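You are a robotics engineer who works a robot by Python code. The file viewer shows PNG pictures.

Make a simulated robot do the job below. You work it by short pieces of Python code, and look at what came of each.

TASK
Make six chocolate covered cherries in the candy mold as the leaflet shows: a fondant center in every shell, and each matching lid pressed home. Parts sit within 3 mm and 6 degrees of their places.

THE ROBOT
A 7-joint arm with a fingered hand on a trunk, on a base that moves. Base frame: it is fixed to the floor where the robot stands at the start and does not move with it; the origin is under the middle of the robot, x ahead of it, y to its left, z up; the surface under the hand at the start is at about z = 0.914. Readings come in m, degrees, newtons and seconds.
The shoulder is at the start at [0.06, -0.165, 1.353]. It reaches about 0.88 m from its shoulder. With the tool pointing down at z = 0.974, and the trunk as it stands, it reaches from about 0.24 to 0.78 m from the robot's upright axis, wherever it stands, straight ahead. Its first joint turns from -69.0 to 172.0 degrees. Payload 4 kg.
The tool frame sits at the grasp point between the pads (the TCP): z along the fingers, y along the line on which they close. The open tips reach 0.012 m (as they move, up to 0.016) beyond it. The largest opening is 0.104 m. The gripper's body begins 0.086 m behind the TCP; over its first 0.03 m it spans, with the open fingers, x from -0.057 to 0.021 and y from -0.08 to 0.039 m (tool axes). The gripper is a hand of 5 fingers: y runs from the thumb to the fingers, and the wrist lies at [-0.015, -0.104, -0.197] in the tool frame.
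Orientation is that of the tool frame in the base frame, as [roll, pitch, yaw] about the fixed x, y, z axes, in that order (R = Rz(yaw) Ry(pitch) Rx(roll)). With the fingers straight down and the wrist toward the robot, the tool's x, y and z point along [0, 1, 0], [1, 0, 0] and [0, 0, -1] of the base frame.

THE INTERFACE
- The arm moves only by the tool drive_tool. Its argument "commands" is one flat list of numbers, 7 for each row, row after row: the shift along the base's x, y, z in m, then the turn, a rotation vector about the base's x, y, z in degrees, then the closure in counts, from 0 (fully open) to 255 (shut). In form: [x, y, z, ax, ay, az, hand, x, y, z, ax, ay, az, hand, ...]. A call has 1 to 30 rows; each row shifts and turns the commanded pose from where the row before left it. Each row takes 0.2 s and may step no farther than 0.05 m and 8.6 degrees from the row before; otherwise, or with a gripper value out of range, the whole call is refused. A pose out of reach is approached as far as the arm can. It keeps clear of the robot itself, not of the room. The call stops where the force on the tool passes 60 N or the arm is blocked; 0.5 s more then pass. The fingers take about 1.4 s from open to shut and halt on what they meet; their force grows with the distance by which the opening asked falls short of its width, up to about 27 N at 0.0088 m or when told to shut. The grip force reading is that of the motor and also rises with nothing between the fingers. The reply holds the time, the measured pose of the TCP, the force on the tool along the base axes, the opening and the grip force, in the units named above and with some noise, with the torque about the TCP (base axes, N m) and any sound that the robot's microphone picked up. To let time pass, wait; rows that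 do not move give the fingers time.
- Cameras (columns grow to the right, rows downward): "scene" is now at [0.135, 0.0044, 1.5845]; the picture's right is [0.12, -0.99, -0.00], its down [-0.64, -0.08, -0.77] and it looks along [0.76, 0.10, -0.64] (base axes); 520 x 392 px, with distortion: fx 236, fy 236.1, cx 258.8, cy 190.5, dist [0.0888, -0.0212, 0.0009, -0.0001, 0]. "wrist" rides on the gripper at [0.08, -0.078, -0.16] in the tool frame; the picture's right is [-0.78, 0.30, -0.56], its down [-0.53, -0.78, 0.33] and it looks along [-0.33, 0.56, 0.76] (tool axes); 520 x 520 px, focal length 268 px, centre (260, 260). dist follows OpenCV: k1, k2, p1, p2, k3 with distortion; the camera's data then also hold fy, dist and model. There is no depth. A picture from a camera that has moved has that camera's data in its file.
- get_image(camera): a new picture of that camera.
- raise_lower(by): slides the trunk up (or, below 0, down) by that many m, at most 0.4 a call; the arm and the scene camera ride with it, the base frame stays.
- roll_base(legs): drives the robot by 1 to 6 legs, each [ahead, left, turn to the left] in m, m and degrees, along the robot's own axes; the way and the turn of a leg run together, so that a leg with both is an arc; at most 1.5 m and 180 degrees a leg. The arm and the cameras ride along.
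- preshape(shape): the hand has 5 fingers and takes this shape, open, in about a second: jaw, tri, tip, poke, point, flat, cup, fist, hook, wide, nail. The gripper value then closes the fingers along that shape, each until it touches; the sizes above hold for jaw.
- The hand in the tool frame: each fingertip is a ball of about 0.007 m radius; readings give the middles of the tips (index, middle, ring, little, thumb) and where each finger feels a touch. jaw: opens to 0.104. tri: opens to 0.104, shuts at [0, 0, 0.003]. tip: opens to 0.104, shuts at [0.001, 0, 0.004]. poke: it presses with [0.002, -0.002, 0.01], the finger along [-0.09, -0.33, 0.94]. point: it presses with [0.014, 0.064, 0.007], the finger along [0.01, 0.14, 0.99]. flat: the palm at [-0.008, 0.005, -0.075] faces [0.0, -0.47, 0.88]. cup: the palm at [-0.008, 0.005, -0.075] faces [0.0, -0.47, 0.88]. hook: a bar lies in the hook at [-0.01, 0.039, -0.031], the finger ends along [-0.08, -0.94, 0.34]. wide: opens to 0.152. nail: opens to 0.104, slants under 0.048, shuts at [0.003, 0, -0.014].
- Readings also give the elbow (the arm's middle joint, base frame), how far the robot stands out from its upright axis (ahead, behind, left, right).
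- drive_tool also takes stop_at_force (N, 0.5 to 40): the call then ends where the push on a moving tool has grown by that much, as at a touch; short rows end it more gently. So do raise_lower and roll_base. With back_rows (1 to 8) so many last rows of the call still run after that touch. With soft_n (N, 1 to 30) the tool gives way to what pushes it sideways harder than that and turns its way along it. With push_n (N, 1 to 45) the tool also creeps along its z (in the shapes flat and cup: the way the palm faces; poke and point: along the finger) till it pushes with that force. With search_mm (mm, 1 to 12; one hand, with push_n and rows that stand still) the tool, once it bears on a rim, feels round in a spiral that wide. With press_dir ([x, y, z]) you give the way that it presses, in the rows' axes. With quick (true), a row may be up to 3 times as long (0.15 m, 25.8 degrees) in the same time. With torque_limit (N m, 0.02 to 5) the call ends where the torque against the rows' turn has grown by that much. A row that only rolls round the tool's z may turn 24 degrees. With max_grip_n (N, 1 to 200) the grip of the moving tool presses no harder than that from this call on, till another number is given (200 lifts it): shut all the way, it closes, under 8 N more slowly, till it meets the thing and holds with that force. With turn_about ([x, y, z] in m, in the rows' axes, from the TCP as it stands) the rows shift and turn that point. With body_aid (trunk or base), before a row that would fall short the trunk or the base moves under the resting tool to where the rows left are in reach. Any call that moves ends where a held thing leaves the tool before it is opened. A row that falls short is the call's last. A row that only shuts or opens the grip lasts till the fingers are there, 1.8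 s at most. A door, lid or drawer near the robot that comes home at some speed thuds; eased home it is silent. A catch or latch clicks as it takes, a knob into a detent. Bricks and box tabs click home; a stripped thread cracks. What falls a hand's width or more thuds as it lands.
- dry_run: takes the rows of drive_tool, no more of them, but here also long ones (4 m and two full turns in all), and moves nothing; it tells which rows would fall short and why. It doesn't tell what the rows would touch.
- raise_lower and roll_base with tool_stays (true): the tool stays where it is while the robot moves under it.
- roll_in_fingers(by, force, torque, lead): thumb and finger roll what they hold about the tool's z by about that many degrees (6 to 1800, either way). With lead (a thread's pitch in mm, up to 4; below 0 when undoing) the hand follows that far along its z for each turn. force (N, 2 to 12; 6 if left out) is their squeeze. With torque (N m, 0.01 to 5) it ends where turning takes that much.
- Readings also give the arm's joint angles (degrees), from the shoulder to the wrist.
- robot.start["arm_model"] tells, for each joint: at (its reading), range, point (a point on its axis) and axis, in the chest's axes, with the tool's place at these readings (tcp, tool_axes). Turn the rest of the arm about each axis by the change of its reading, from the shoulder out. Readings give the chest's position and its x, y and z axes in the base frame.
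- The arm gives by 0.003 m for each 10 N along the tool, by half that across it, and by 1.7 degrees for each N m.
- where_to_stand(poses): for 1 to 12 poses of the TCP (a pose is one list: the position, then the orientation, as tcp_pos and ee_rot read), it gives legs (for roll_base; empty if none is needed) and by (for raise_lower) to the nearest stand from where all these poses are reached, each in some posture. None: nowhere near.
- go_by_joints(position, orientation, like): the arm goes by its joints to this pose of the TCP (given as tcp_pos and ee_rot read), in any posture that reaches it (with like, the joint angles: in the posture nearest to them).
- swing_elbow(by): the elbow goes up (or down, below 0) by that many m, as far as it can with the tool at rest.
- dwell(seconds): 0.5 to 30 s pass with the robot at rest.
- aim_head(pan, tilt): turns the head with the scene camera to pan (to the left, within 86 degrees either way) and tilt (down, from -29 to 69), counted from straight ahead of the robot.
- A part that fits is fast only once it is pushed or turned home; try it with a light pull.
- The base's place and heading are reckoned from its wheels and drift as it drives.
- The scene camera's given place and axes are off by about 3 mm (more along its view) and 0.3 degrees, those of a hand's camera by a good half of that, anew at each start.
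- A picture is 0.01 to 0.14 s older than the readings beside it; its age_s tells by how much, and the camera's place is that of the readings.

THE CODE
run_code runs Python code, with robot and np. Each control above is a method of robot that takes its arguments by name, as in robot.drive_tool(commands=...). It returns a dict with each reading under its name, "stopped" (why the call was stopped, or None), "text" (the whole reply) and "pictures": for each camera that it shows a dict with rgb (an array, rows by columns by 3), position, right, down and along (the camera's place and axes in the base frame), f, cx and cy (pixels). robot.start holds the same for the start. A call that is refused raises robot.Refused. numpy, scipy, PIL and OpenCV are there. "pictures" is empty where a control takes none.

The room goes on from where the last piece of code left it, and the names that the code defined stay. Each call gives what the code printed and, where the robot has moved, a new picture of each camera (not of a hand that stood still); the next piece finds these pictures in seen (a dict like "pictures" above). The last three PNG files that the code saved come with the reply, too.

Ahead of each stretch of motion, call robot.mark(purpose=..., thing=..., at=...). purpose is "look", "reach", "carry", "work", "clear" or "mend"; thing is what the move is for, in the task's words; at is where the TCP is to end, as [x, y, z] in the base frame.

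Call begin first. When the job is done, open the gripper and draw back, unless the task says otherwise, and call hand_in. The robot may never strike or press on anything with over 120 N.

Request:
begin()

```text
The code runs in /workdir/runs/start0.
time: 0.0
tcp_pos: [0.332, -0.4466, 1.1748]
ee_rot: [179.9, -0.1, 90.1]
force: [0.2, -1.0, -0.7]
ft_torque: [0.01, 0.0, -0.02]
finger_gap: 0.1037
gripper_force: 0.1
shape: jaw
fingertips: [[0.0054, 0.058, 0.0031], [-0.0109, 0.0594, 0.0036], [-0.0278, 0.0589, -0.0005], [-0.0432, 0.0565, -0.0197], [0.0002, -0.0593, 0.0021]]
joint angles: [-31.3, 52.9, 63.1, 125.9, 74.0, -90.1, 1.7]
elbow: [-0.0305, -0.4472, 1.1873]
trunk travel left (down, up): [-0.848, 0.062]
robot x, y, heading: [-0.0008, 0.0013, -0.1]
stands out: [0.408, 0.24, 0.24, 0.523]
chest position: [0.0002, -0.0066, 1.3529]
chest axes: [[1.0, 0.0, -0.0004], [0.0, 1.0, 0.0039], [0.0004, -0.0039, 1.0]]
head pan, tilt: [7.2, 39.9]
at 0 s; pictures: scene, wrist
```

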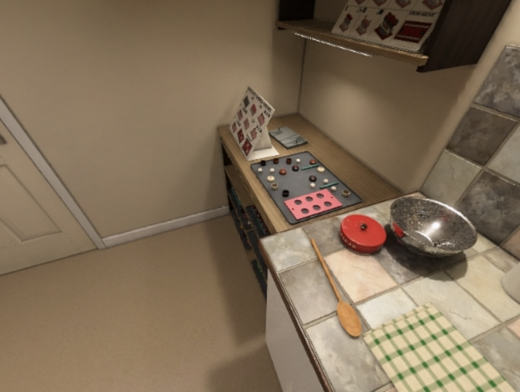

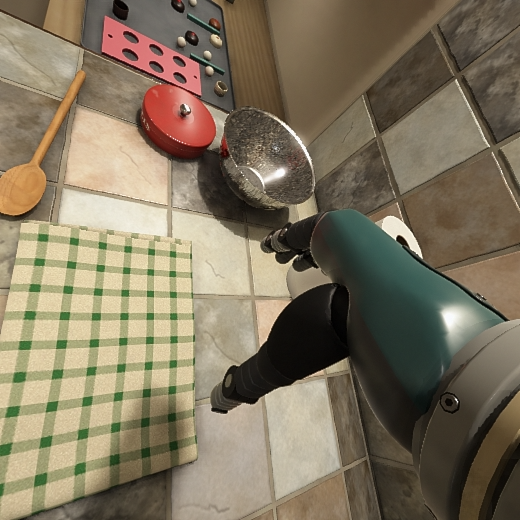

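```python
from PIL import Image
import cv2, json
for k,v in robot.start.items():
    if k=='pictures':
        for c,p in v.items():
            print(c,{a:(b if a!='rgb' else b.shape) for a,b in p.items()})
    else: print(k,v)
def crop(p,box,s,name):
    im=Image.fromarray(p['rgb']).crop(box)
    im=im.resize((int(im.width*s),int(im.height*s)),Image.LANCZOS); im.save(name); return im
crop(robot.start['pictures']['scene'],(200,70,400,250),5,'a.png')
crop(robot.start['pictures']['scene'],(260,0,520,100),4,'b.png')
```

```text
stopped None
text time: 0.0
tcp_pos: [0.332, -0.4466, 1.1748]
ee_rot: [179.9, -0.1, 90.1]
force: [0.2, -1.0, -0.7]
ft_torque: [0.01, 0.0, -0.02]
finger_gap: 0.1037
gripper_force: 0.1
shape: jaw
fingertips: [[0.0054, 0.058, 0.0031], [-0.0109, 0.0594, 0.0036], [-0.0278, 0.0589, -0.0005], [-0.0432, 0.0565, -0.0197], [0.0002, -0.0593, 0.0021]]
joint angles: [-31.3, 52.9, 63.1, 125.9, 74.0, -90.1, 1.7]
elbow: [-0.0305, -0.4472, 1.1873]
trunk travel left (down, up): [-0.848, 0.062]
robot x, y, heading: [-0.0008, 0.0013, -0.1]
stands out: [0.408, 0.24, 0.24, 0.523]
chest position: [0.0002, -0.0066, 1.3529]
chest axes: [[1.0, 0.0, -0.0004], [0.0, 1.0, 0.0039], [0.0004, -0.0039, 1.0]]
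head pan, tilt: [7.2, 39.9]
time 0.0
tcp_pos [0.332, -0.4466, 1.1748]
ee_rot [179.9, -0.1, 90.1]
force [0.2, -1.0, -0.7]
ft_torque [0.01, 0.0, -0.02]
finger_gap 0.1037
gripper_force 0.1
shape jaw
fingertips [[0.0054, 0.058, 0.0031], [-0.0109, 0.0594, 0.0036], [-0.0278, 0.0589, -0.0005], [-0.0432, 0.0565, -0.0197], [0.0002, -0.0593, 0.0021]]
joint angles [-31.3, 52.9, 63.1, 125.9, 74.0, -90.1, 1.7]
elbow [-0.0305, -0.4472, 1.1873]
trunk travel left (down, up) [-0.848, 0.062]
robot x, y, heading [-0.0008, 0.0013, -0.1]
stands out [0.408, 0.24, 0.24, 0.523]
chest position [0.0002, -0.0066, 1.3529]
chest axes [[1.0, 0.0, -0.0004], [0.0, 1.0, 0.0039], [0.0004, -0.0039, 1.0]]
head pan, tilt [7.2, 39.9]
scene {'position': array([0.135 , 0.0044, 1.5845]), 'right': array([ 0.1245, -0.9922, -0.0039]), 'down': array([-0.6369, -0.0769, -0.7671]), 'along': array([ 0.7608,  0.098 , -0.6415]), 'f': 236.0, 'cx': 258.8, 'cy': 190.5, 'fy': 236.1, 'dist': array([ 0.0888, -0.0212,  0.0009, -0.0001,  0.    ]), 'model': 'radial', 'age_s': 0.114, 'rgb': (392, 520, 3)}
wrist {'position': array([ 0.2554, -0.3665,  1.3351]), 'right': array([ 0.298 , -0.7768,  0.5548]), 'down': array([-0.776 , -0.5356, -0.333 ]), 'along': array([ 0.5559, -0.3313, -0.7625]), 'f': 267.7, 'cx': 260.0, 'cy': 260.0, 'age_s': 0.125, 'rgb': (520, 520, 3)}
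arm_model {'at': [-31.31, 52.95, 63.06, 125.87, 74.02, -90.14, 1.72], 'range': [[-66.0, 170.0], [-23.0, 147.0], [-147.0, 147.0], [2.0, 144.0], [-164.0, 164.0], [-115.0, 115.0], [-172.0, 172.0]], 'point': [[0.0595, -0.0897, 0.0003], [0.0595, -0.1597, 0.0006], [0.0276, -0.2413, -0.0516], [-0.0318, -0.4425, -0.166], [0.0536, -0.4582, -0.1081], [0.2269, -0.4506, 0.0233], [0.26, -0.4509, -0.0206]], 'axis': [[0.0, -1.0, 0.0039], [-0.8545, 0.002, 0.5194], [-0.313, -0.8001, -0.5118], [-0.574, -0.27, 0.7731], [0.7965, 0.0347, 0.6036], [0.0245, -0.9994, 0.0252], [0.6022, -0.0054, -0.7984]], 'slides': [False, False, False, False, False, False, False], 'tcp': [0.3314, -0.4369, -0.174], 'tool_axes': [[-0.0005, 1.0, -0.0071], [1.0, 0.0005, 0.0004], [0.0004, -0.0071, -1.0]]}
at 0 s; pictures: a.png, b.png
```

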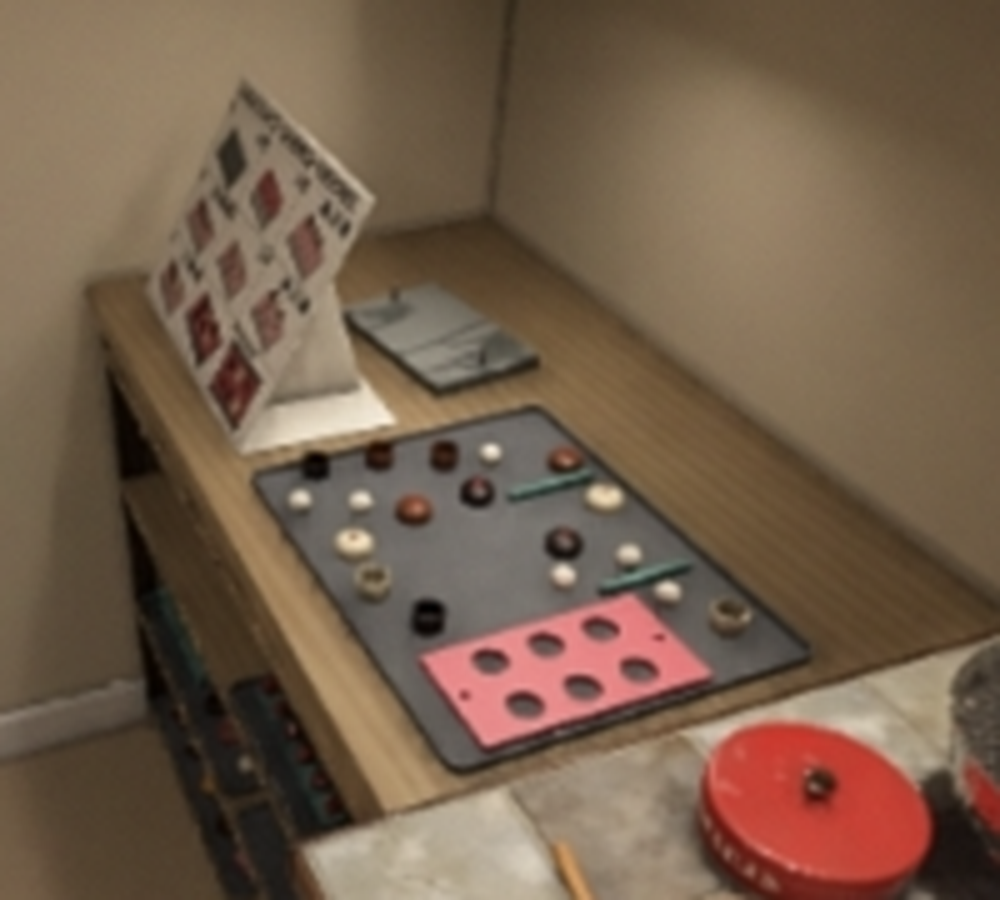

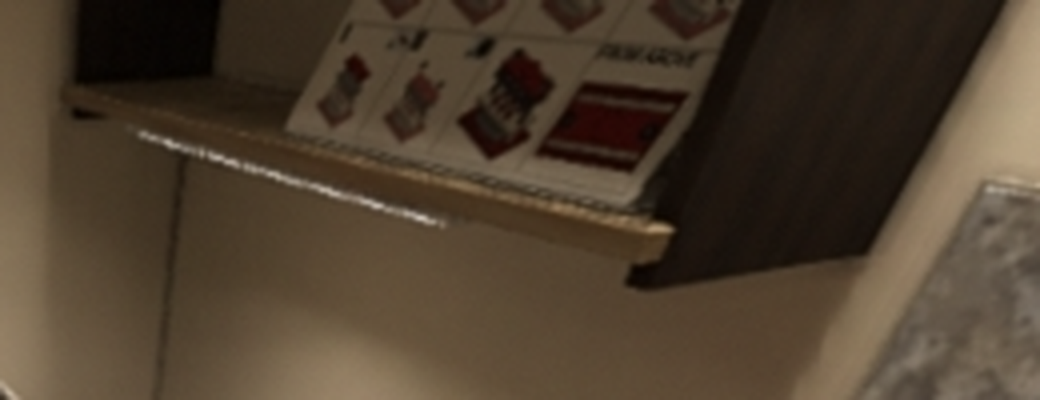

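```python
def Kof(p): return np.array([[p['f'],0,p['cx']],[0,p.get('fy',p['f']),p['cy']],[0,0,1.]])
def Rof(p):
    R=np.array([p['right'],p['down'],p['along']],float).T
    u,s,vt=np.linalg.svd(R); return u@vt
def ray(p,uv):
    d=np.array(p.get('dist',np.zeros(5)),float)
    x=cv2.undistortPointsIter(np.array(uv,float).reshape(-1,1,2),Kof(p),d,None,None,(3,50,1e-9)).reshape(-1,2)
    v=np.c_[x,np.ones(len(x))]@Rof(p).T
    return (v/np.linalg.norm(v,axis=1)[:,None]).squeeze()
def onz(p,uv,z):
    r=np.atleast_2d(ray(p,uv)); o=np.array(p['position'])
    return (o+r*((z-o[2])/r[:,2])[:,None]).squeeze()
def proj(p,X):
    X=np.atleast_2d(np.array(X,float)); c=(X-p['position'])@Rof(p)
    d=np.array(p.get('dist',np.zeros(5)),float)
    uv,_=cv2.projectPoints(c,np.zeros(3),np.zeros(3),Kof(p),d)
    return uv.reshape(-1,2).squeeze()
def tri(obs):
    A=np.zeros((3,3));b=np.zeros(3)
    for p,uv in obs:
        r=ray(p,uv);M=np.eye(3)-np.outer(r,r);A+=M;b+=M@p['position']
    X=np.linalg.solve(A,b)
    return X,[np.round(proj(p,X)-uv,1) for p,uv in obs]
np.set_printoptions(precision=4,suppress=True,linewidth=150)
S0=robot.start['pictures']['scene'];W0=robot.start['pictures']['wrist']
print(tri([(S0,(284,201.5)),(W0,(104,16))]))
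print(tri([(S0,(297.5,219.5)),(W0,(102,52))]))
print(tri([(S0,(342,205.5)),(W0,(201,96))]))
print('counter',onz(S0,[(260,239),(419,192),(325,391)],0.914))
print('floor',onz(S0,[(229,212),(105,248),(0,275),(267,343),(285,391),(268,303)],0))
for z in (0.75,0.8,0.85): print(z,onz(S0,[(218,127),(298,113),(275,232),(405,193),(250,165),(307,151),(362,201),(291,224)],z))
crop(W0,(60,0,300,130),4,'a.png')
```

```text
(array([ 0.906, -0.006,  0.875]), [array([-0.4,  1.3]), array([ 1.9, -1.9])])
(array([ 0.8058, -0.0651,  0.8757]), [array([-0.3,  1.1]), array([ 1.6, -1.6])])
(array([ 0.9149, -0.2532,  0.8746]), [array([-0.3,  0.8]), array([ 1.2, -0.9])])
counter [[ 0.665   0.0693  0.914 ]
 [ 1.0023 -0.5681  0.914 ]
 [ 0.2847 -0.1169  0.914 ]]
floor [[ 1.6673  0.486   0.    ]
 [ 1.1663  1.3662  0.    ]
 [ 0.8851  1.9306  0.    ]
 [ 0.6535  0.0277  0.    ]
 [ 0.4613 -0.0822  0.    ]
 [ 0.8764  0.0426  0.    ]]
0.75 [[ 1.875   0.5566  0.75  ]
 [ 2.2336 -0.0807  0.75  ]
 [ 0.8423  0.0223  0.75  ]
 [ 1.1974 -0.636   0.75  ]
 [ 1.3674  0.2184  0.75  ]
 [ 1.5815 -0.1427  0.75  ]
 [ 1.1052 -0.4056  0.75  ]
 [ 0.8997 -0.0487  0.75  ]]
0.8 [[ 1.7708  0.5236  0.8   ]
 [ 2.1079 -0.0756  0.8   ]
 [ 0.7999  0.0212  0.8   ]
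 [ 1.1337 -0.5976  0.8   ]
 [ 1.2935  0.2056  0.8   ]
 [ 1.4949 -0.1339  0.8   ]
 [ 1.047  -0.3811  0.8   ]
 [ 0.8539 -0.0455  0.8   ]]
0.85 [[ 1.6665  0.4905  0.85  ]
 [ 1.9821 -0.0705  0.85  ]
 [ 0.7575  0.0202  0.85  ]
 [ 1.0701 -0.5593  0.85  ]
 [ 1.2197  0.1928  0.85  ]
 [ 1.4082 -0.1251  0.85  ]
 [ 0.9889 -0.3565  0.85  ]
 [ 0.8081 -0.0424  0.85  ]]
at 0 s; pictures: a.png
```

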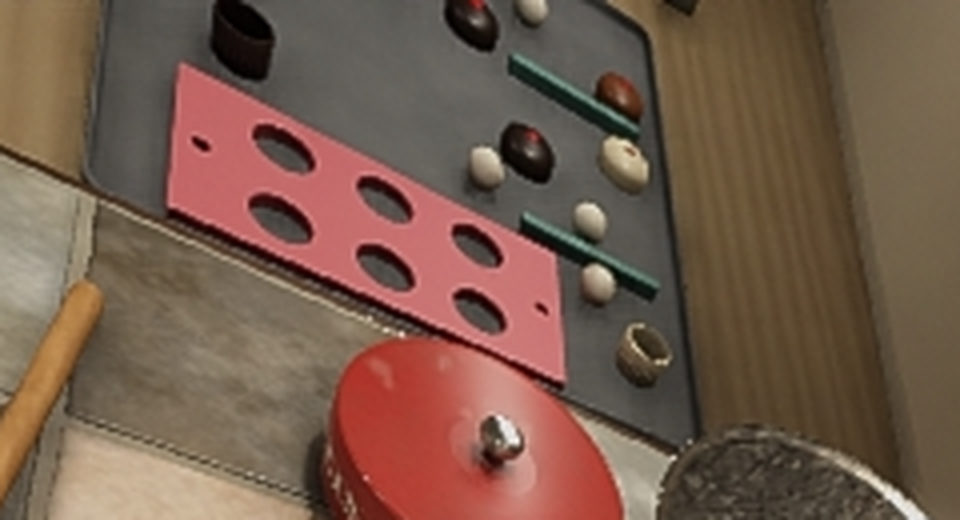

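```python
crop(S0,(200,180,520,392),3.5,'a.png')
crop(S0,(240,0,520,200),4,'b.png')
a=np.radians(27.5); U=np.array([np.cos(a),np.sin(a),0]); Dn=np.array([np.sin(a),-np.cos(a),0])
def tf(X): X=np.atleast_2d(X); return np.c_[X@Dn,X@U,X[:,2]]
print('counter',tf(onz(S0,[(260,239),(419,192),(325,391),(290,310)],0.914)))
print('side',tf(onz(S0,[(218,127),(298,113),(275,232),(405,193)],0.868)))
print('tray',tf(onz(S0,[(250,165),(307,151),(362,201),(291,224)],0.872)))
print('leaf',tf(onz(S0,[(230,128),(248,160),(279,154)],0.87)))
print('roll',tf(onz(W0,[(290,285)],0.914)),tf(onz(S0,[(503,283)],0.914)))
print('pot',tf(onz(S0,[(363,230)],0.95)), tf(onz(S0,[(433,222)],1.0)))
print('tcp',tf(np.array(robot.start['tcp_pos'])))
```

```text
counter [[0.2456 0.6219 0.914 ]
 [0.9668 0.6267 0.914 ]
 [0.2352 0.1986 0.914 ]
 [0.2382 0.37   0.914 ]]
side [[0.3277 1.6659 0.868 ]
 [0.9553 1.6863 0.868 ]
 [0.3252 0.6675 0.868 ]
 [0.9673 0.677  0.868 ]]
tray [[0.3822 1.1395 0.872 ]
 [0.7401 1.1593 0.872 ]
 [0.7514 0.6949 0.872 ]
 [0.4002 0.68   0.872 ]]
leaf [[0.4002 1.6184 0.87  ]
 [0.3887 1.1934 0.87  ]
 [0.5761 1.1904 0.87  ]]
roll [[0.8196 0.1967 0.914 ]] [[0.8468 0.2414 0.914 ]]
pot [[0.5814 0.5102 0.95  ]] [[0.7677 0.4341 1.    ]]
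tcp [[0.5494 0.0883 1.1748]]
at 0 s; pictures: a.png, b.png
```

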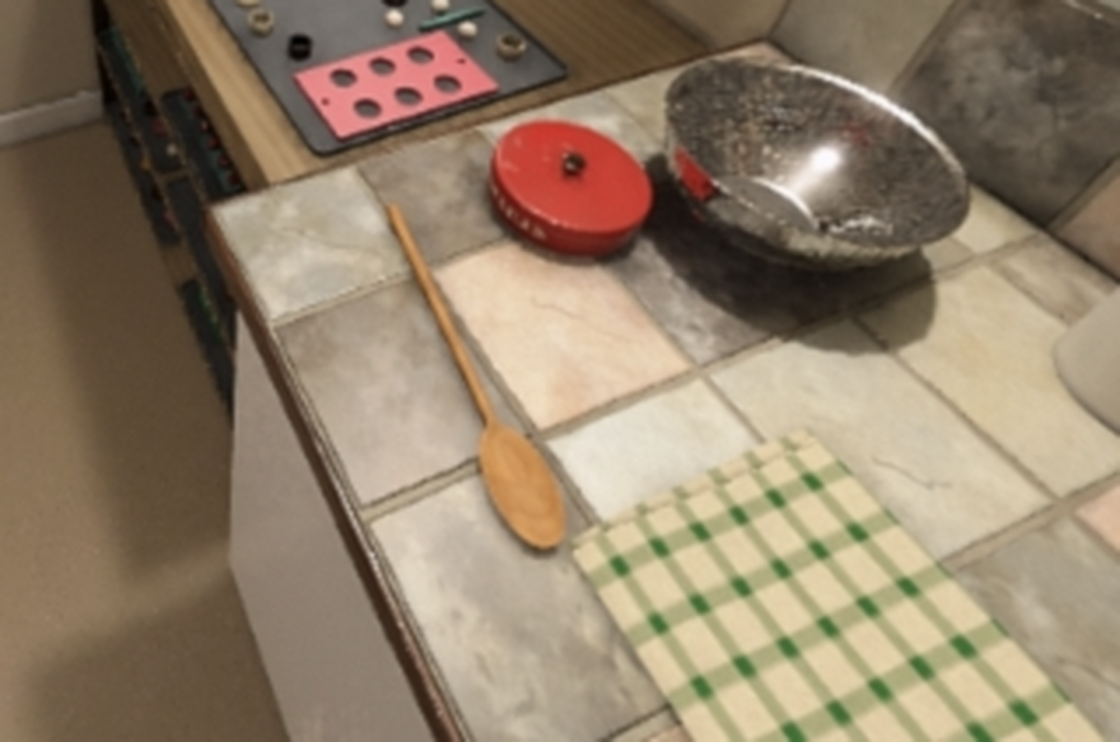

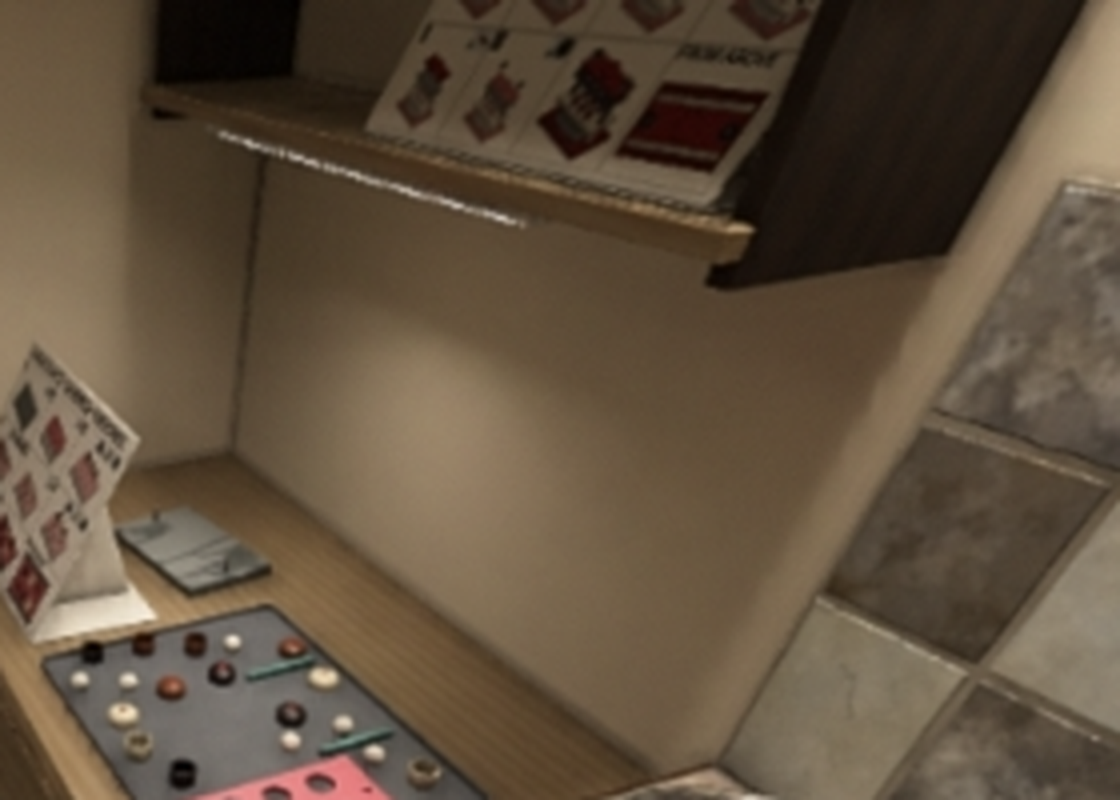

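```python
th=np.radians(-62.5)
V=np.array([[np.sin(th)/th,-(1-np.cos(th))/th],[(1-np.cos(th))/th,np.sin(th)/th]])
goal=1.25*U+0.0*Dn
al=np.linalg.solve(V,goal[:2]); print(al)
end=goal+0.332*Dn-0.447*U+[0,0,1.175]
robot.mark(purpose="reach",thing="candy mold and leaflet on the sideboard",at=end.tolist())
r=robot.roll_base(legs=[[float(al[0]),float(al[1]),-62.5]])
print(r['text'])
```

```text
[0.6818 1.1235]
time: 6.6
tcp_pos: [0.867, 0.0655, 1.1751]
ee_rot: [180.0, -0.2, 29.2]
force: [0.5, -0.3, -0.2]
ft_torque: [0.02, -0.01, 0.03]
finger_gap: 0.1037
gripper_force: 0.1
shape: jaw
fingertips: [[0.0054, 0.058, 0.0031], [-0.0109, 0.0594, 0.0036], [-0.0278, 0.0589, -0.0005], [-0.0432, 0.0565, -0.0197], [0.0002, -0.0593, 0.0021]]
joint angles: [-31.3, 52.9, 63.0, 125.7, 74.1, -90.1, 1.6]
elbow: [0.6898, 0.3844, 1.1865]
trunk travel left (down, up): [-0.848, 0.062]
robot x, y, heading: [1.0929, 0.5732, -60.7]
stands out: [0.408, 0.24, 0.24, 0.524]
chest position: [1.0894, 0.5719, 1.3546]
chest axes: [[0.4893, -0.8721, -0.0003], [0.8721, 0.4893, 0.0044], [-0.0037, -0.0024, 1.0]]
head pan, tilt: [7.2, 39.9]
cut short: leg 1
at 7 s; pictures: scene, wrist
```

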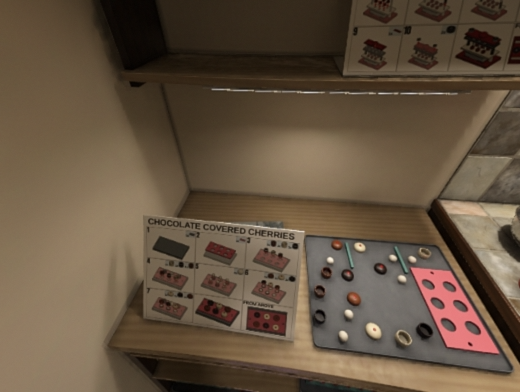

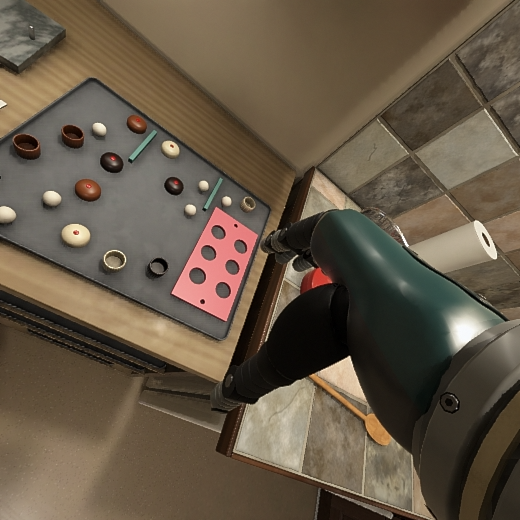

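```python
print(r['stopped'])
def stack(cam,n=8):
    ps=[robot.get_image(camera=cam) for i in range(n)]
    ps=[p['pictures'][cam] if 'pictures' in p else p for p in ps]
    q=dict(ps[0]); q['rgb']=np.mean([p['rgb'] for p in ps],0).round().astype(np.uint8); q['rgbf']=np.mean([p['rgb'] for p in ps],0)
    for k in ('position','right','down','along'): q[k]=np.mean([p[k] for p in ps],0)
    return q
S1=stack('scene'); W1=stack('wrist',4)
crop(S1,(135,208,315,348),7,'a.png')
crop(S1,(295,225,520,385),5.5,'b.png')
crop(S1,(335,0,520,90),6,'c.png')
```

```text
None
at 7 s; pictures: a.png, b.png, c.png
```

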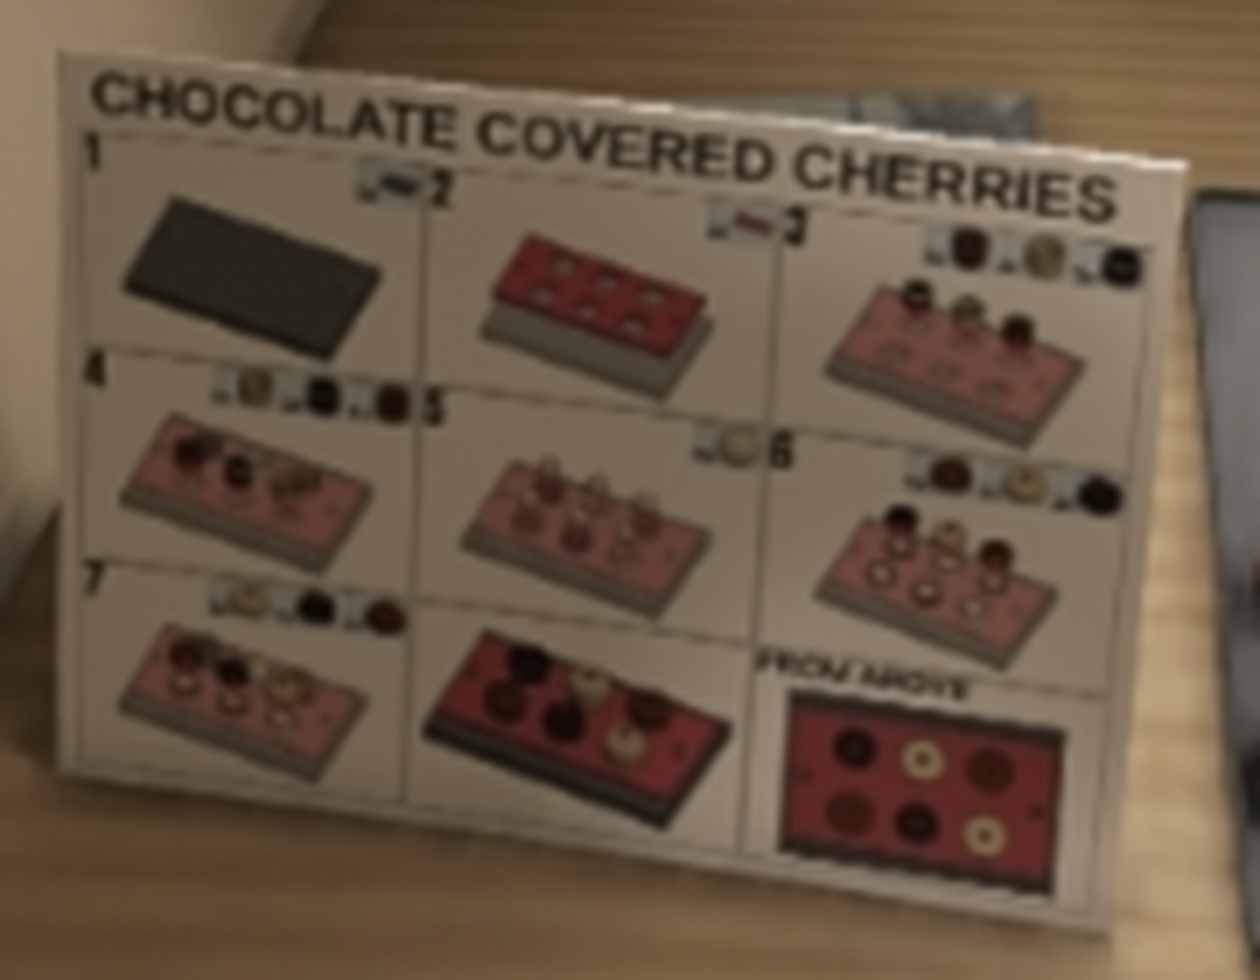

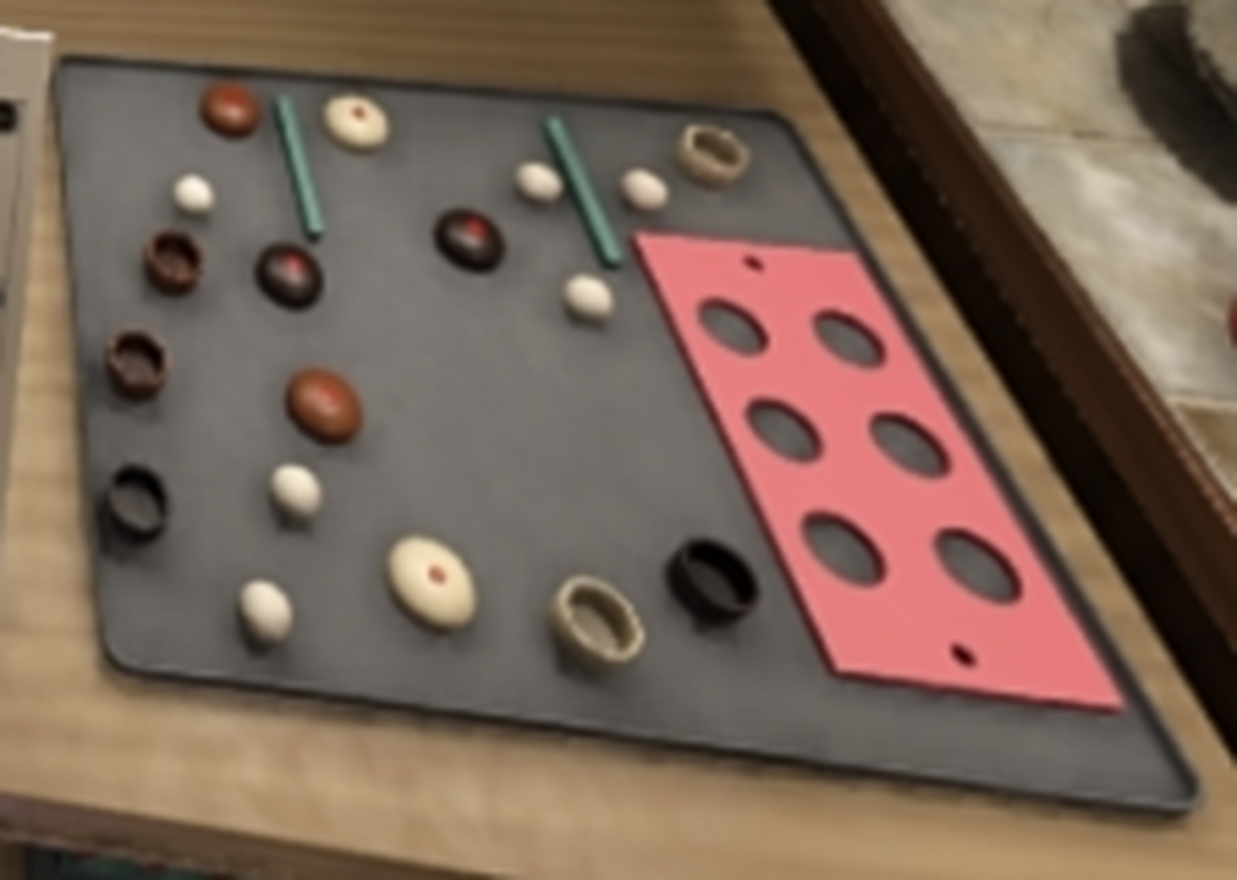

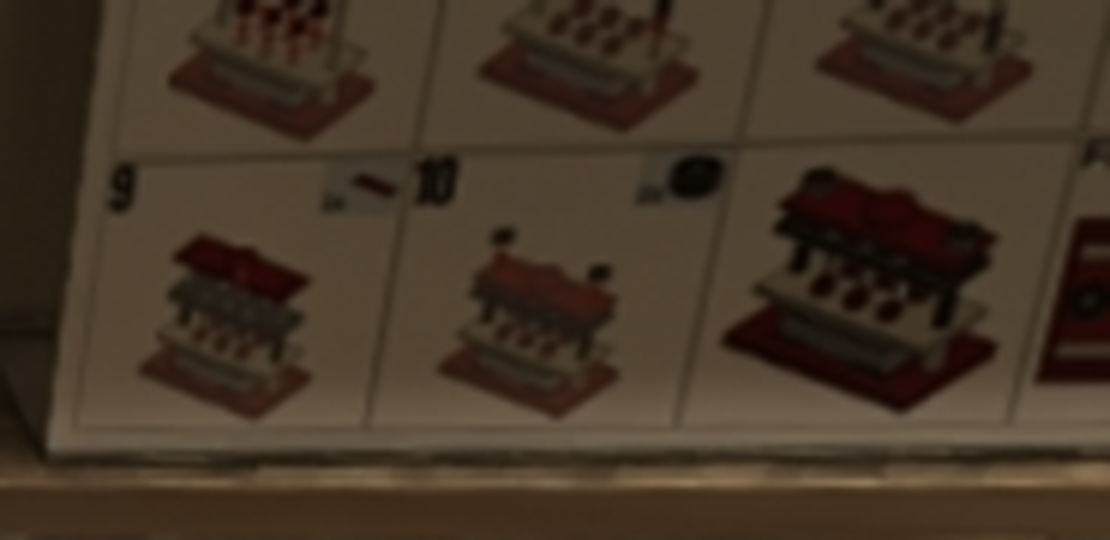

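```python
crop(W1,(0,0,300,360),3.5,'a.png')
crop(S1,(90,0,520,392),2.6,'b.png')
crop(S0,(225,80,320,170),11,'c.png')
for p in (S1,W1): print({a:b for a,b in p.items() if not a.startswith('rgb')})
```

```text
{'position': array([1.163 , 0.4598, 1.5845]), 'right': array([-0.8044, -0.5941, -0.0044]), 'down': array([-0.3783,  0.5179, -0.7672]), 'along': array([ 0.4581, -0.6155, -0.6414]), 'f': 236.0, 'cx': 258.8, 'cy': 190.5, 'fy': 236.1, 'dist': array([ 0.0888, -0.0212,  0.0009, -0.0001,  0.    ]), 'model': 'radial', 'age_s': 0.134}
{'position': array([0.8983, 0.1742, 1.3346]), 'right': array([-0.5327, -0.6395,  0.5542]), 'down': array([-0.8461,  0.4158, -0.3335]), 'along': array([-0.0172, -0.6467, -0.7625]), 'f': 267.7, 'cx': 260.0, 'cy': 260.0, 'age_s': 0.111}
at 7 s; pictures: a.png, b.png, c.png
```

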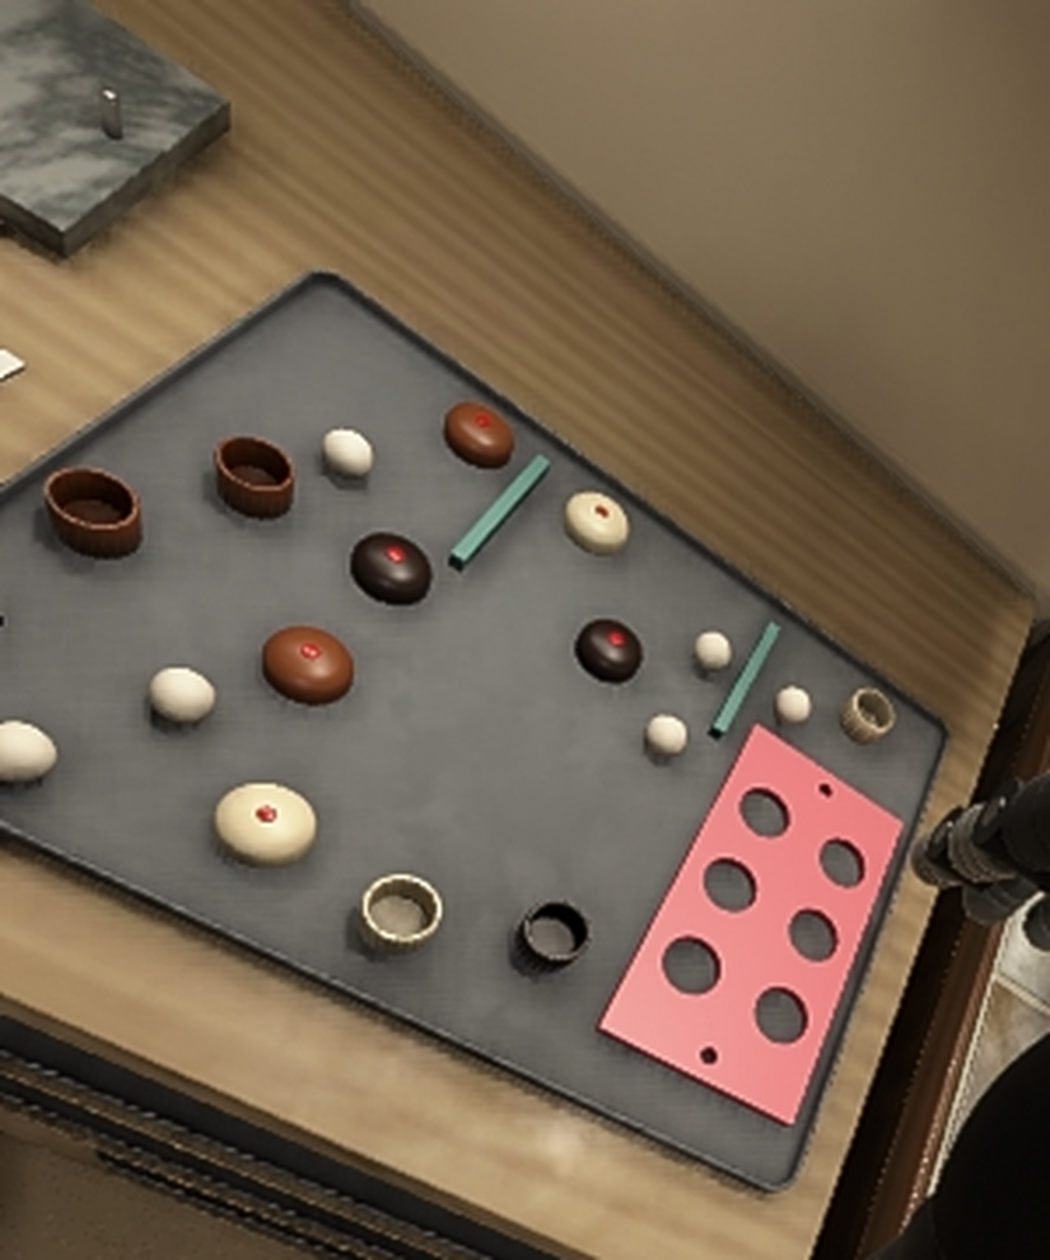

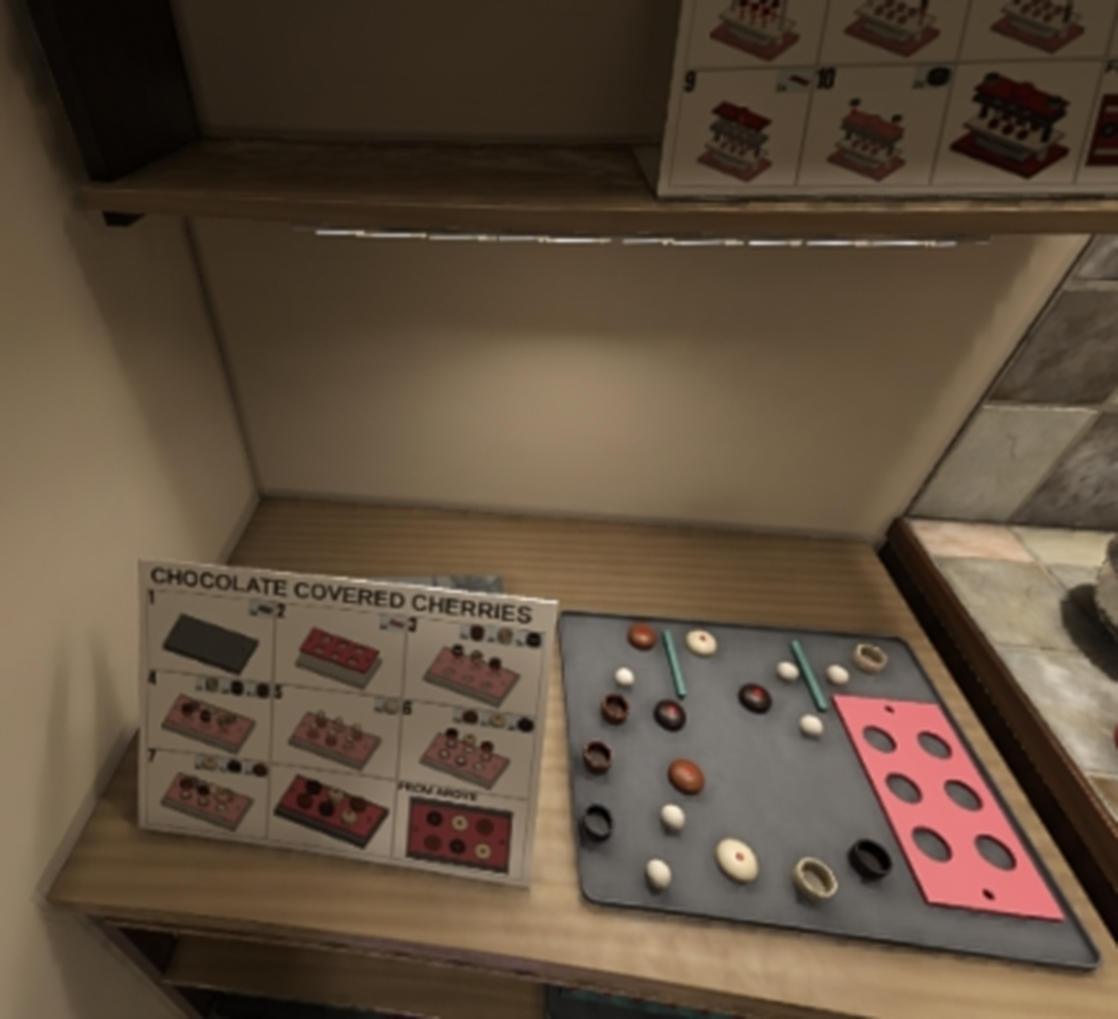

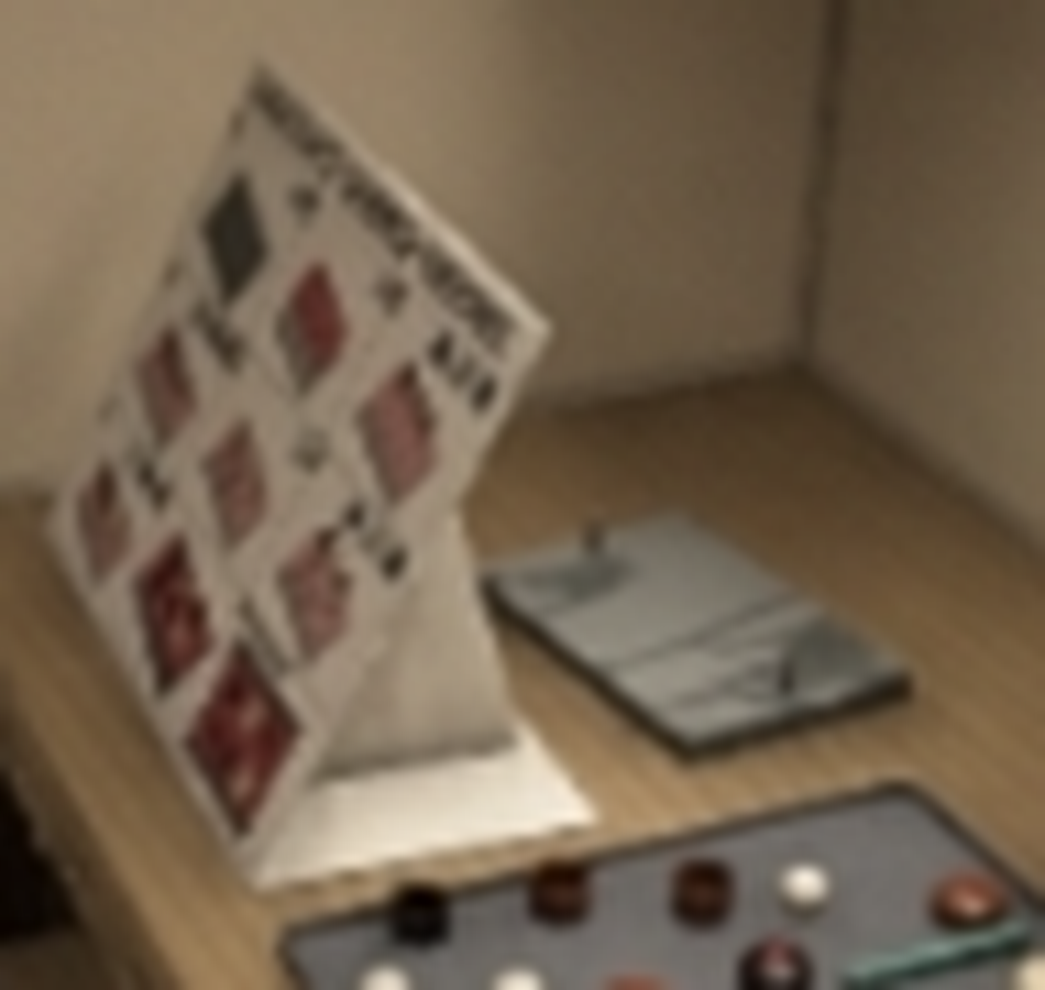

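```python
def w1(x,y): return (x/3.5,y/3.5)
def s1(x,y): return (295+x/5.5,225+y/5.5)
pairs={
'mold_c1':((757,724),(633,233)),'mold_c2':((902,824),(858,253)),'mold_c3':((791,1122),(1123,709)),'mold_c4':((598,1026),(834,668)),
'pinh1':((825,790),(753,262)),'pinh2':((709,1055),(963,655)),
'h1':((765,812),(732,326)),'h2':((842,863),(849,339)),'h3':((730,884),(783,430)),'h4':((814,935),(909,444)),'h5':((691,965),(843,549)),'h6':((781,1014),(978,566)),
'ball1':((347,453),(194,194)),'ball2':((182,694),(296,490)),'ball3':((22,751),(265,610)),'ball4':((712,650),(538,181)),'ball5':((792,704),(645,189)),'ball6':((666,734),(588,296)),
'lidM1':((479,435),(231,108)),'lidW1':((596,522),(356,122)),'lidD1':((391,568),(289,275)),'lidD2':((608,650),(470,239)),'lidM2':((307,664),(324,405)),'lidW2':((266,824),(432,582)),
'dotW2':((266,814),(437,574)),'dotW1':((601,511),(359,112)),'dotD1':((395,553),(294,265)),'dotD2':((616,638),(478,228)),
'shM1':((254,460),(174,256)),'shM2':((92,497),(137,357)),'shW2':((401,907),(597,614)),'shD2':((555,931),(714,574)),'shW1':((871,708),(714,147)),
}
P1={}
for k,(a_,b_) in pairs.items():
    X,e=tri([(W1,w1(*a_)),(S1,s1(*b_))]); P1[k]=X; print(k,tf(X)[0],e)
```

```text
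mold_c1 [0.6488 0.8316 0.8783] [array([ 0.9, -0.9]), array([-0.1,  0.8])]
mold_c2 [0.6508 0.7196 0.8859] [array([ 1.3, -1.2]), array([-0.3,  1.2])]
mold_c3 [0.4357 0.7075 0.8846] [array([ 0.1, -0.3]), array([0.1, 0.3])]
mold_c4 [0.4301 0.8188 0.8795] [array([ 0.5, -1. ]), array([0.3, 0.9])]
pinh1 [0.6383 0.7744 0.8808] [array([ 1.1, -1.1]), array([-0.2,  1.1])]
pinh2 [0.4449 0.7636 0.8842] [array([ 0.4, -0.7]), array([0.3, 0.7])]
h1 [0.5952 0.8006 0.8814] [array([ 0.8, -0.9]), array([-0.1,  0.9])]
h2 [0.5978 0.744  0.8822] [array([ 0.9, -0.9]), array([-0.1,  1. ])]
h3 [0.5395 0.7975 0.8816] [array([ 0.7, -0.9]), array([0.1, 0.8])]
h4 [0.5429 0.7402 0.8824] [array([ 0.7, -0.9]), array([0.1, 0.9])]
h5 [0.4834 0.7943 0.8827] [array([ 0.5, -0.8]), array([0.2, 0.8])]
h6 [0.4862 0.7385 0.8852] [array([ 0.4, -0.7]), array([0.2, 0.7])]
ball1 [0.6268 1.082  0.8813] [array([ 1.6, -1.8]), array([-0.2,  1.3])]
ball2 [0.4629 1.0451 0.8807] [array([ 1.1, -1.5]), array([0.1, 1.1])]
ball3 [0.4072 1.0665 0.8776] [array([ 0.9, -1.2]), array([0.1, 0.9])]
ball4 [0.6711 0.8786 0.8838] [array([ 1.3, -1.2]), array([-0.2,  1.1])]
ball5 [0.6742 0.8205 0.8864] [array([ 1.3, -1.2]), array([-0.3,  1.2])]
ball6 [0.5976 0.8721 0.8838] [array([ 1. , -1.1]), array([-0.1,  1. ])]
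lidM1 [0.7008 1.0521 0.8756] [array([ 1.6, -1.6]), array([-0.3,  1.3])]
lidW1 [0.7015 0.9756 0.878 ] [array([ 1.4, -1.4]), array([-0.3,  1.2])]
lidD1 [0.5867 1.0305 0.875 ] [array([ 1.2, -1.4]), array([-0.1,  1.1])]
lidD2 [0.6269 0.9247 0.8779] [array([ 1.2, -1.3]), array([-0.1,  1.1])]
lidM2 [0.5118 1.023  0.8761] [array([ 1.1, -1.4]), array([0. , 1.1])]
lidW2 [0.4332 0.9866 0.8776] [array([ 1. , -1.4]), array([0.2, 1.2])]
dotW2 [0.4332 0.987  0.8872] [array([ 0.9, -1.3]), array([0.2, 1.1])]
dotW1 [0.7025 0.9759 0.8869] [array([ 1.5, -1.4]), array([-0.3,  1.2])]
dotD1 [0.5866 1.0304 0.887 ] [array([ 1. , -1.1]), array([-0.1,  0.9])]
dotD2 [0.6267 0.9242 0.8907] [array([ 1.1, -1.2]), array([-0.1,  1. ])]
shM1 [0.5791 1.0983 0.8904] [array([ 0.8, -0.9]), array([-0.1,  0.7])]
shM2 [0.5144 1.1221 0.8892] [array([ 1.1, -1.3]), array([-0.,  1.])]
shW2 [0.4268 0.9213 0.8924] [array([ 0.9, -1.5]), array([0.3, 1.3])]
shD2 [0.4568 0.8612 0.8889] [array([ 0.7, -1.1]), array([0.2, 1. ])]
shW1 [0.7063 0.7763 0.8951] [array([ 1.3, -1. ]), array([-0.3,  1.1])]
at 7 s; pictures: none, as the robot has not moved
```

```python
def sb(x,y): return (90+x/2.6,y/2.6)
def s0(x,y): return (225+x/11,80+y/11)
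print('leaf TR',[tf(tri([(S1,sb(557,600)),(S0,s0(552,325))])[0]),tri([(S1,sb(557,600)),(S0,s0(552,325))])[1]])
print('leaf TL',[tf(tri([(S1,sb(139,560)),(S0,s0(258,62))])[0])])
print('leaf BR',tf(tri([(S1,sb(527,884)),(S0,s0(255,885))])[0]),tf(onz(S1,[sb(527,884),sb(138,828)],0.868)))
print('stand back',tf(onz(W1,w1(25,365),0.87)),tf(onz(S0,s0(597,820),0.87)))
print('slab bottom corners',tf(onz(W1,[w1(65,256),w1(230,128)],0.868)))
for z in (0.88,0.884): print('slab top',z,tf(onz(W1,[w1(63,233),w1(229,101),w1(114,134)],z)),tf(onz(S0,[s0(690,738),s0(908,668),s0(675,512),s0(480,570),s0(785,692),s0(594,555)],z)))
print('side',tf(onz(S1,[sb(48,900),sb(260,497),sb(875,543),sb(900,1010)],0.868)))
print('counter',tf(onz(S1,[sb(900,518),sb(1117,780)],0.914)))
# shelf
print('shelf L',tf(tri([(S1,sb(82,188)),(S0,(240+143/4,90/4))])[0]),tri([(S1,sb(82,188)),(S0,(240+143/4,90/4))])[1])
print('leaflet2 BL',tf(tri([(S1,sb(657,195)),(S0,(240+364/4,131/4))])[0]))
print('side bottom',tf(tri([(S1,sb(104,224)),(S0,(240+155/4,120/4))])[0]))
print('LED L',tf(tri([(S1,sb(315,233)),(S0,(240+220/4,131/4))])[0]))
print('shoulder etc', tf(np.array(r['chest position'])), tf(np.array(r['elbow'])),tf(np.array(r['tcp_pos'])))
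```

```text
leaf TR [array([[0.5379, 1.194 , 1.1274]]), [array([ 0.3, -1.9]), array([-0.7,  0.7])]]
leaf TL [array([[0.5392, 1.6265, 1.119 ]])]
leaf BR [[0.3864 1.1954 0.8643]] [[0.3808 1.196  0.868 ]
 [0.3732 1.6148 0.868 ]]
stand back [[0.5598 1.1905 0.87  ]] [[0.5751 1.1844 0.87  ]]
slab bottom corners [[0.6255 1.2255 0.868 ]
 [0.7689 1.2507 0.868 ]]
slab top 0.88 [[0.6266 1.2257 0.88  ]
 [0.7721 1.2536 0.88  ]
 [0.698  1.2577 0.88  ]] [[0.6488 1.2283 0.88  ]
 [0.7956 1.2546 0.88  ]
 [0.7603 1.4826 0.88  ]
 [0.6183 1.4534 0.88  ]
 [0.7194 1.2551 0.88  ]
 [0.6898 1.447  0.88  ]]
slab top 0.884 [[0.6234 1.2226 0.884 ]
 [0.7676 1.2503 0.884 ]
 [0.6942 1.2543 0.884 ]] [[0.6455 1.222  0.884 ]
 [0.7914 1.2482 0.884 ]
 [0.7563 1.4749 0.884 ]
 [0.6151 1.4458 0.884 ]
 [0.7157 1.2486 0.884 ]
 [0.6862 1.4395 0.884 ]]
side [[0.3012 1.6658 0.868 ]
 [0.9222 1.6989 0.868 ]
 [0.9634 0.67   0.868 ]
 [0.3433 0.8722 0.868 ]]
counter [[0.9755 0.65   0.914 ]
 [0.5725 0.603  0.914 ]]
shelf L [[0.7468 1.6989 1.4177]] [array([-0.3, -1.7]), array([-0.2,  0.8])]
leaflet2 BL [[0.7575 1.1459 1.4306]]
side bottom [[0.7702 1.7056 1.3795]]
LED L [[0.7569 1.4695 1.3912]]
shoulder etc [[-0.0043  1.2304  1.3546]] [[-0.0225  0.7894  1.1865]] [[0.3422 0.7993 1.1751]]
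at 7 s; pictures: none, as the robot has not moved
```

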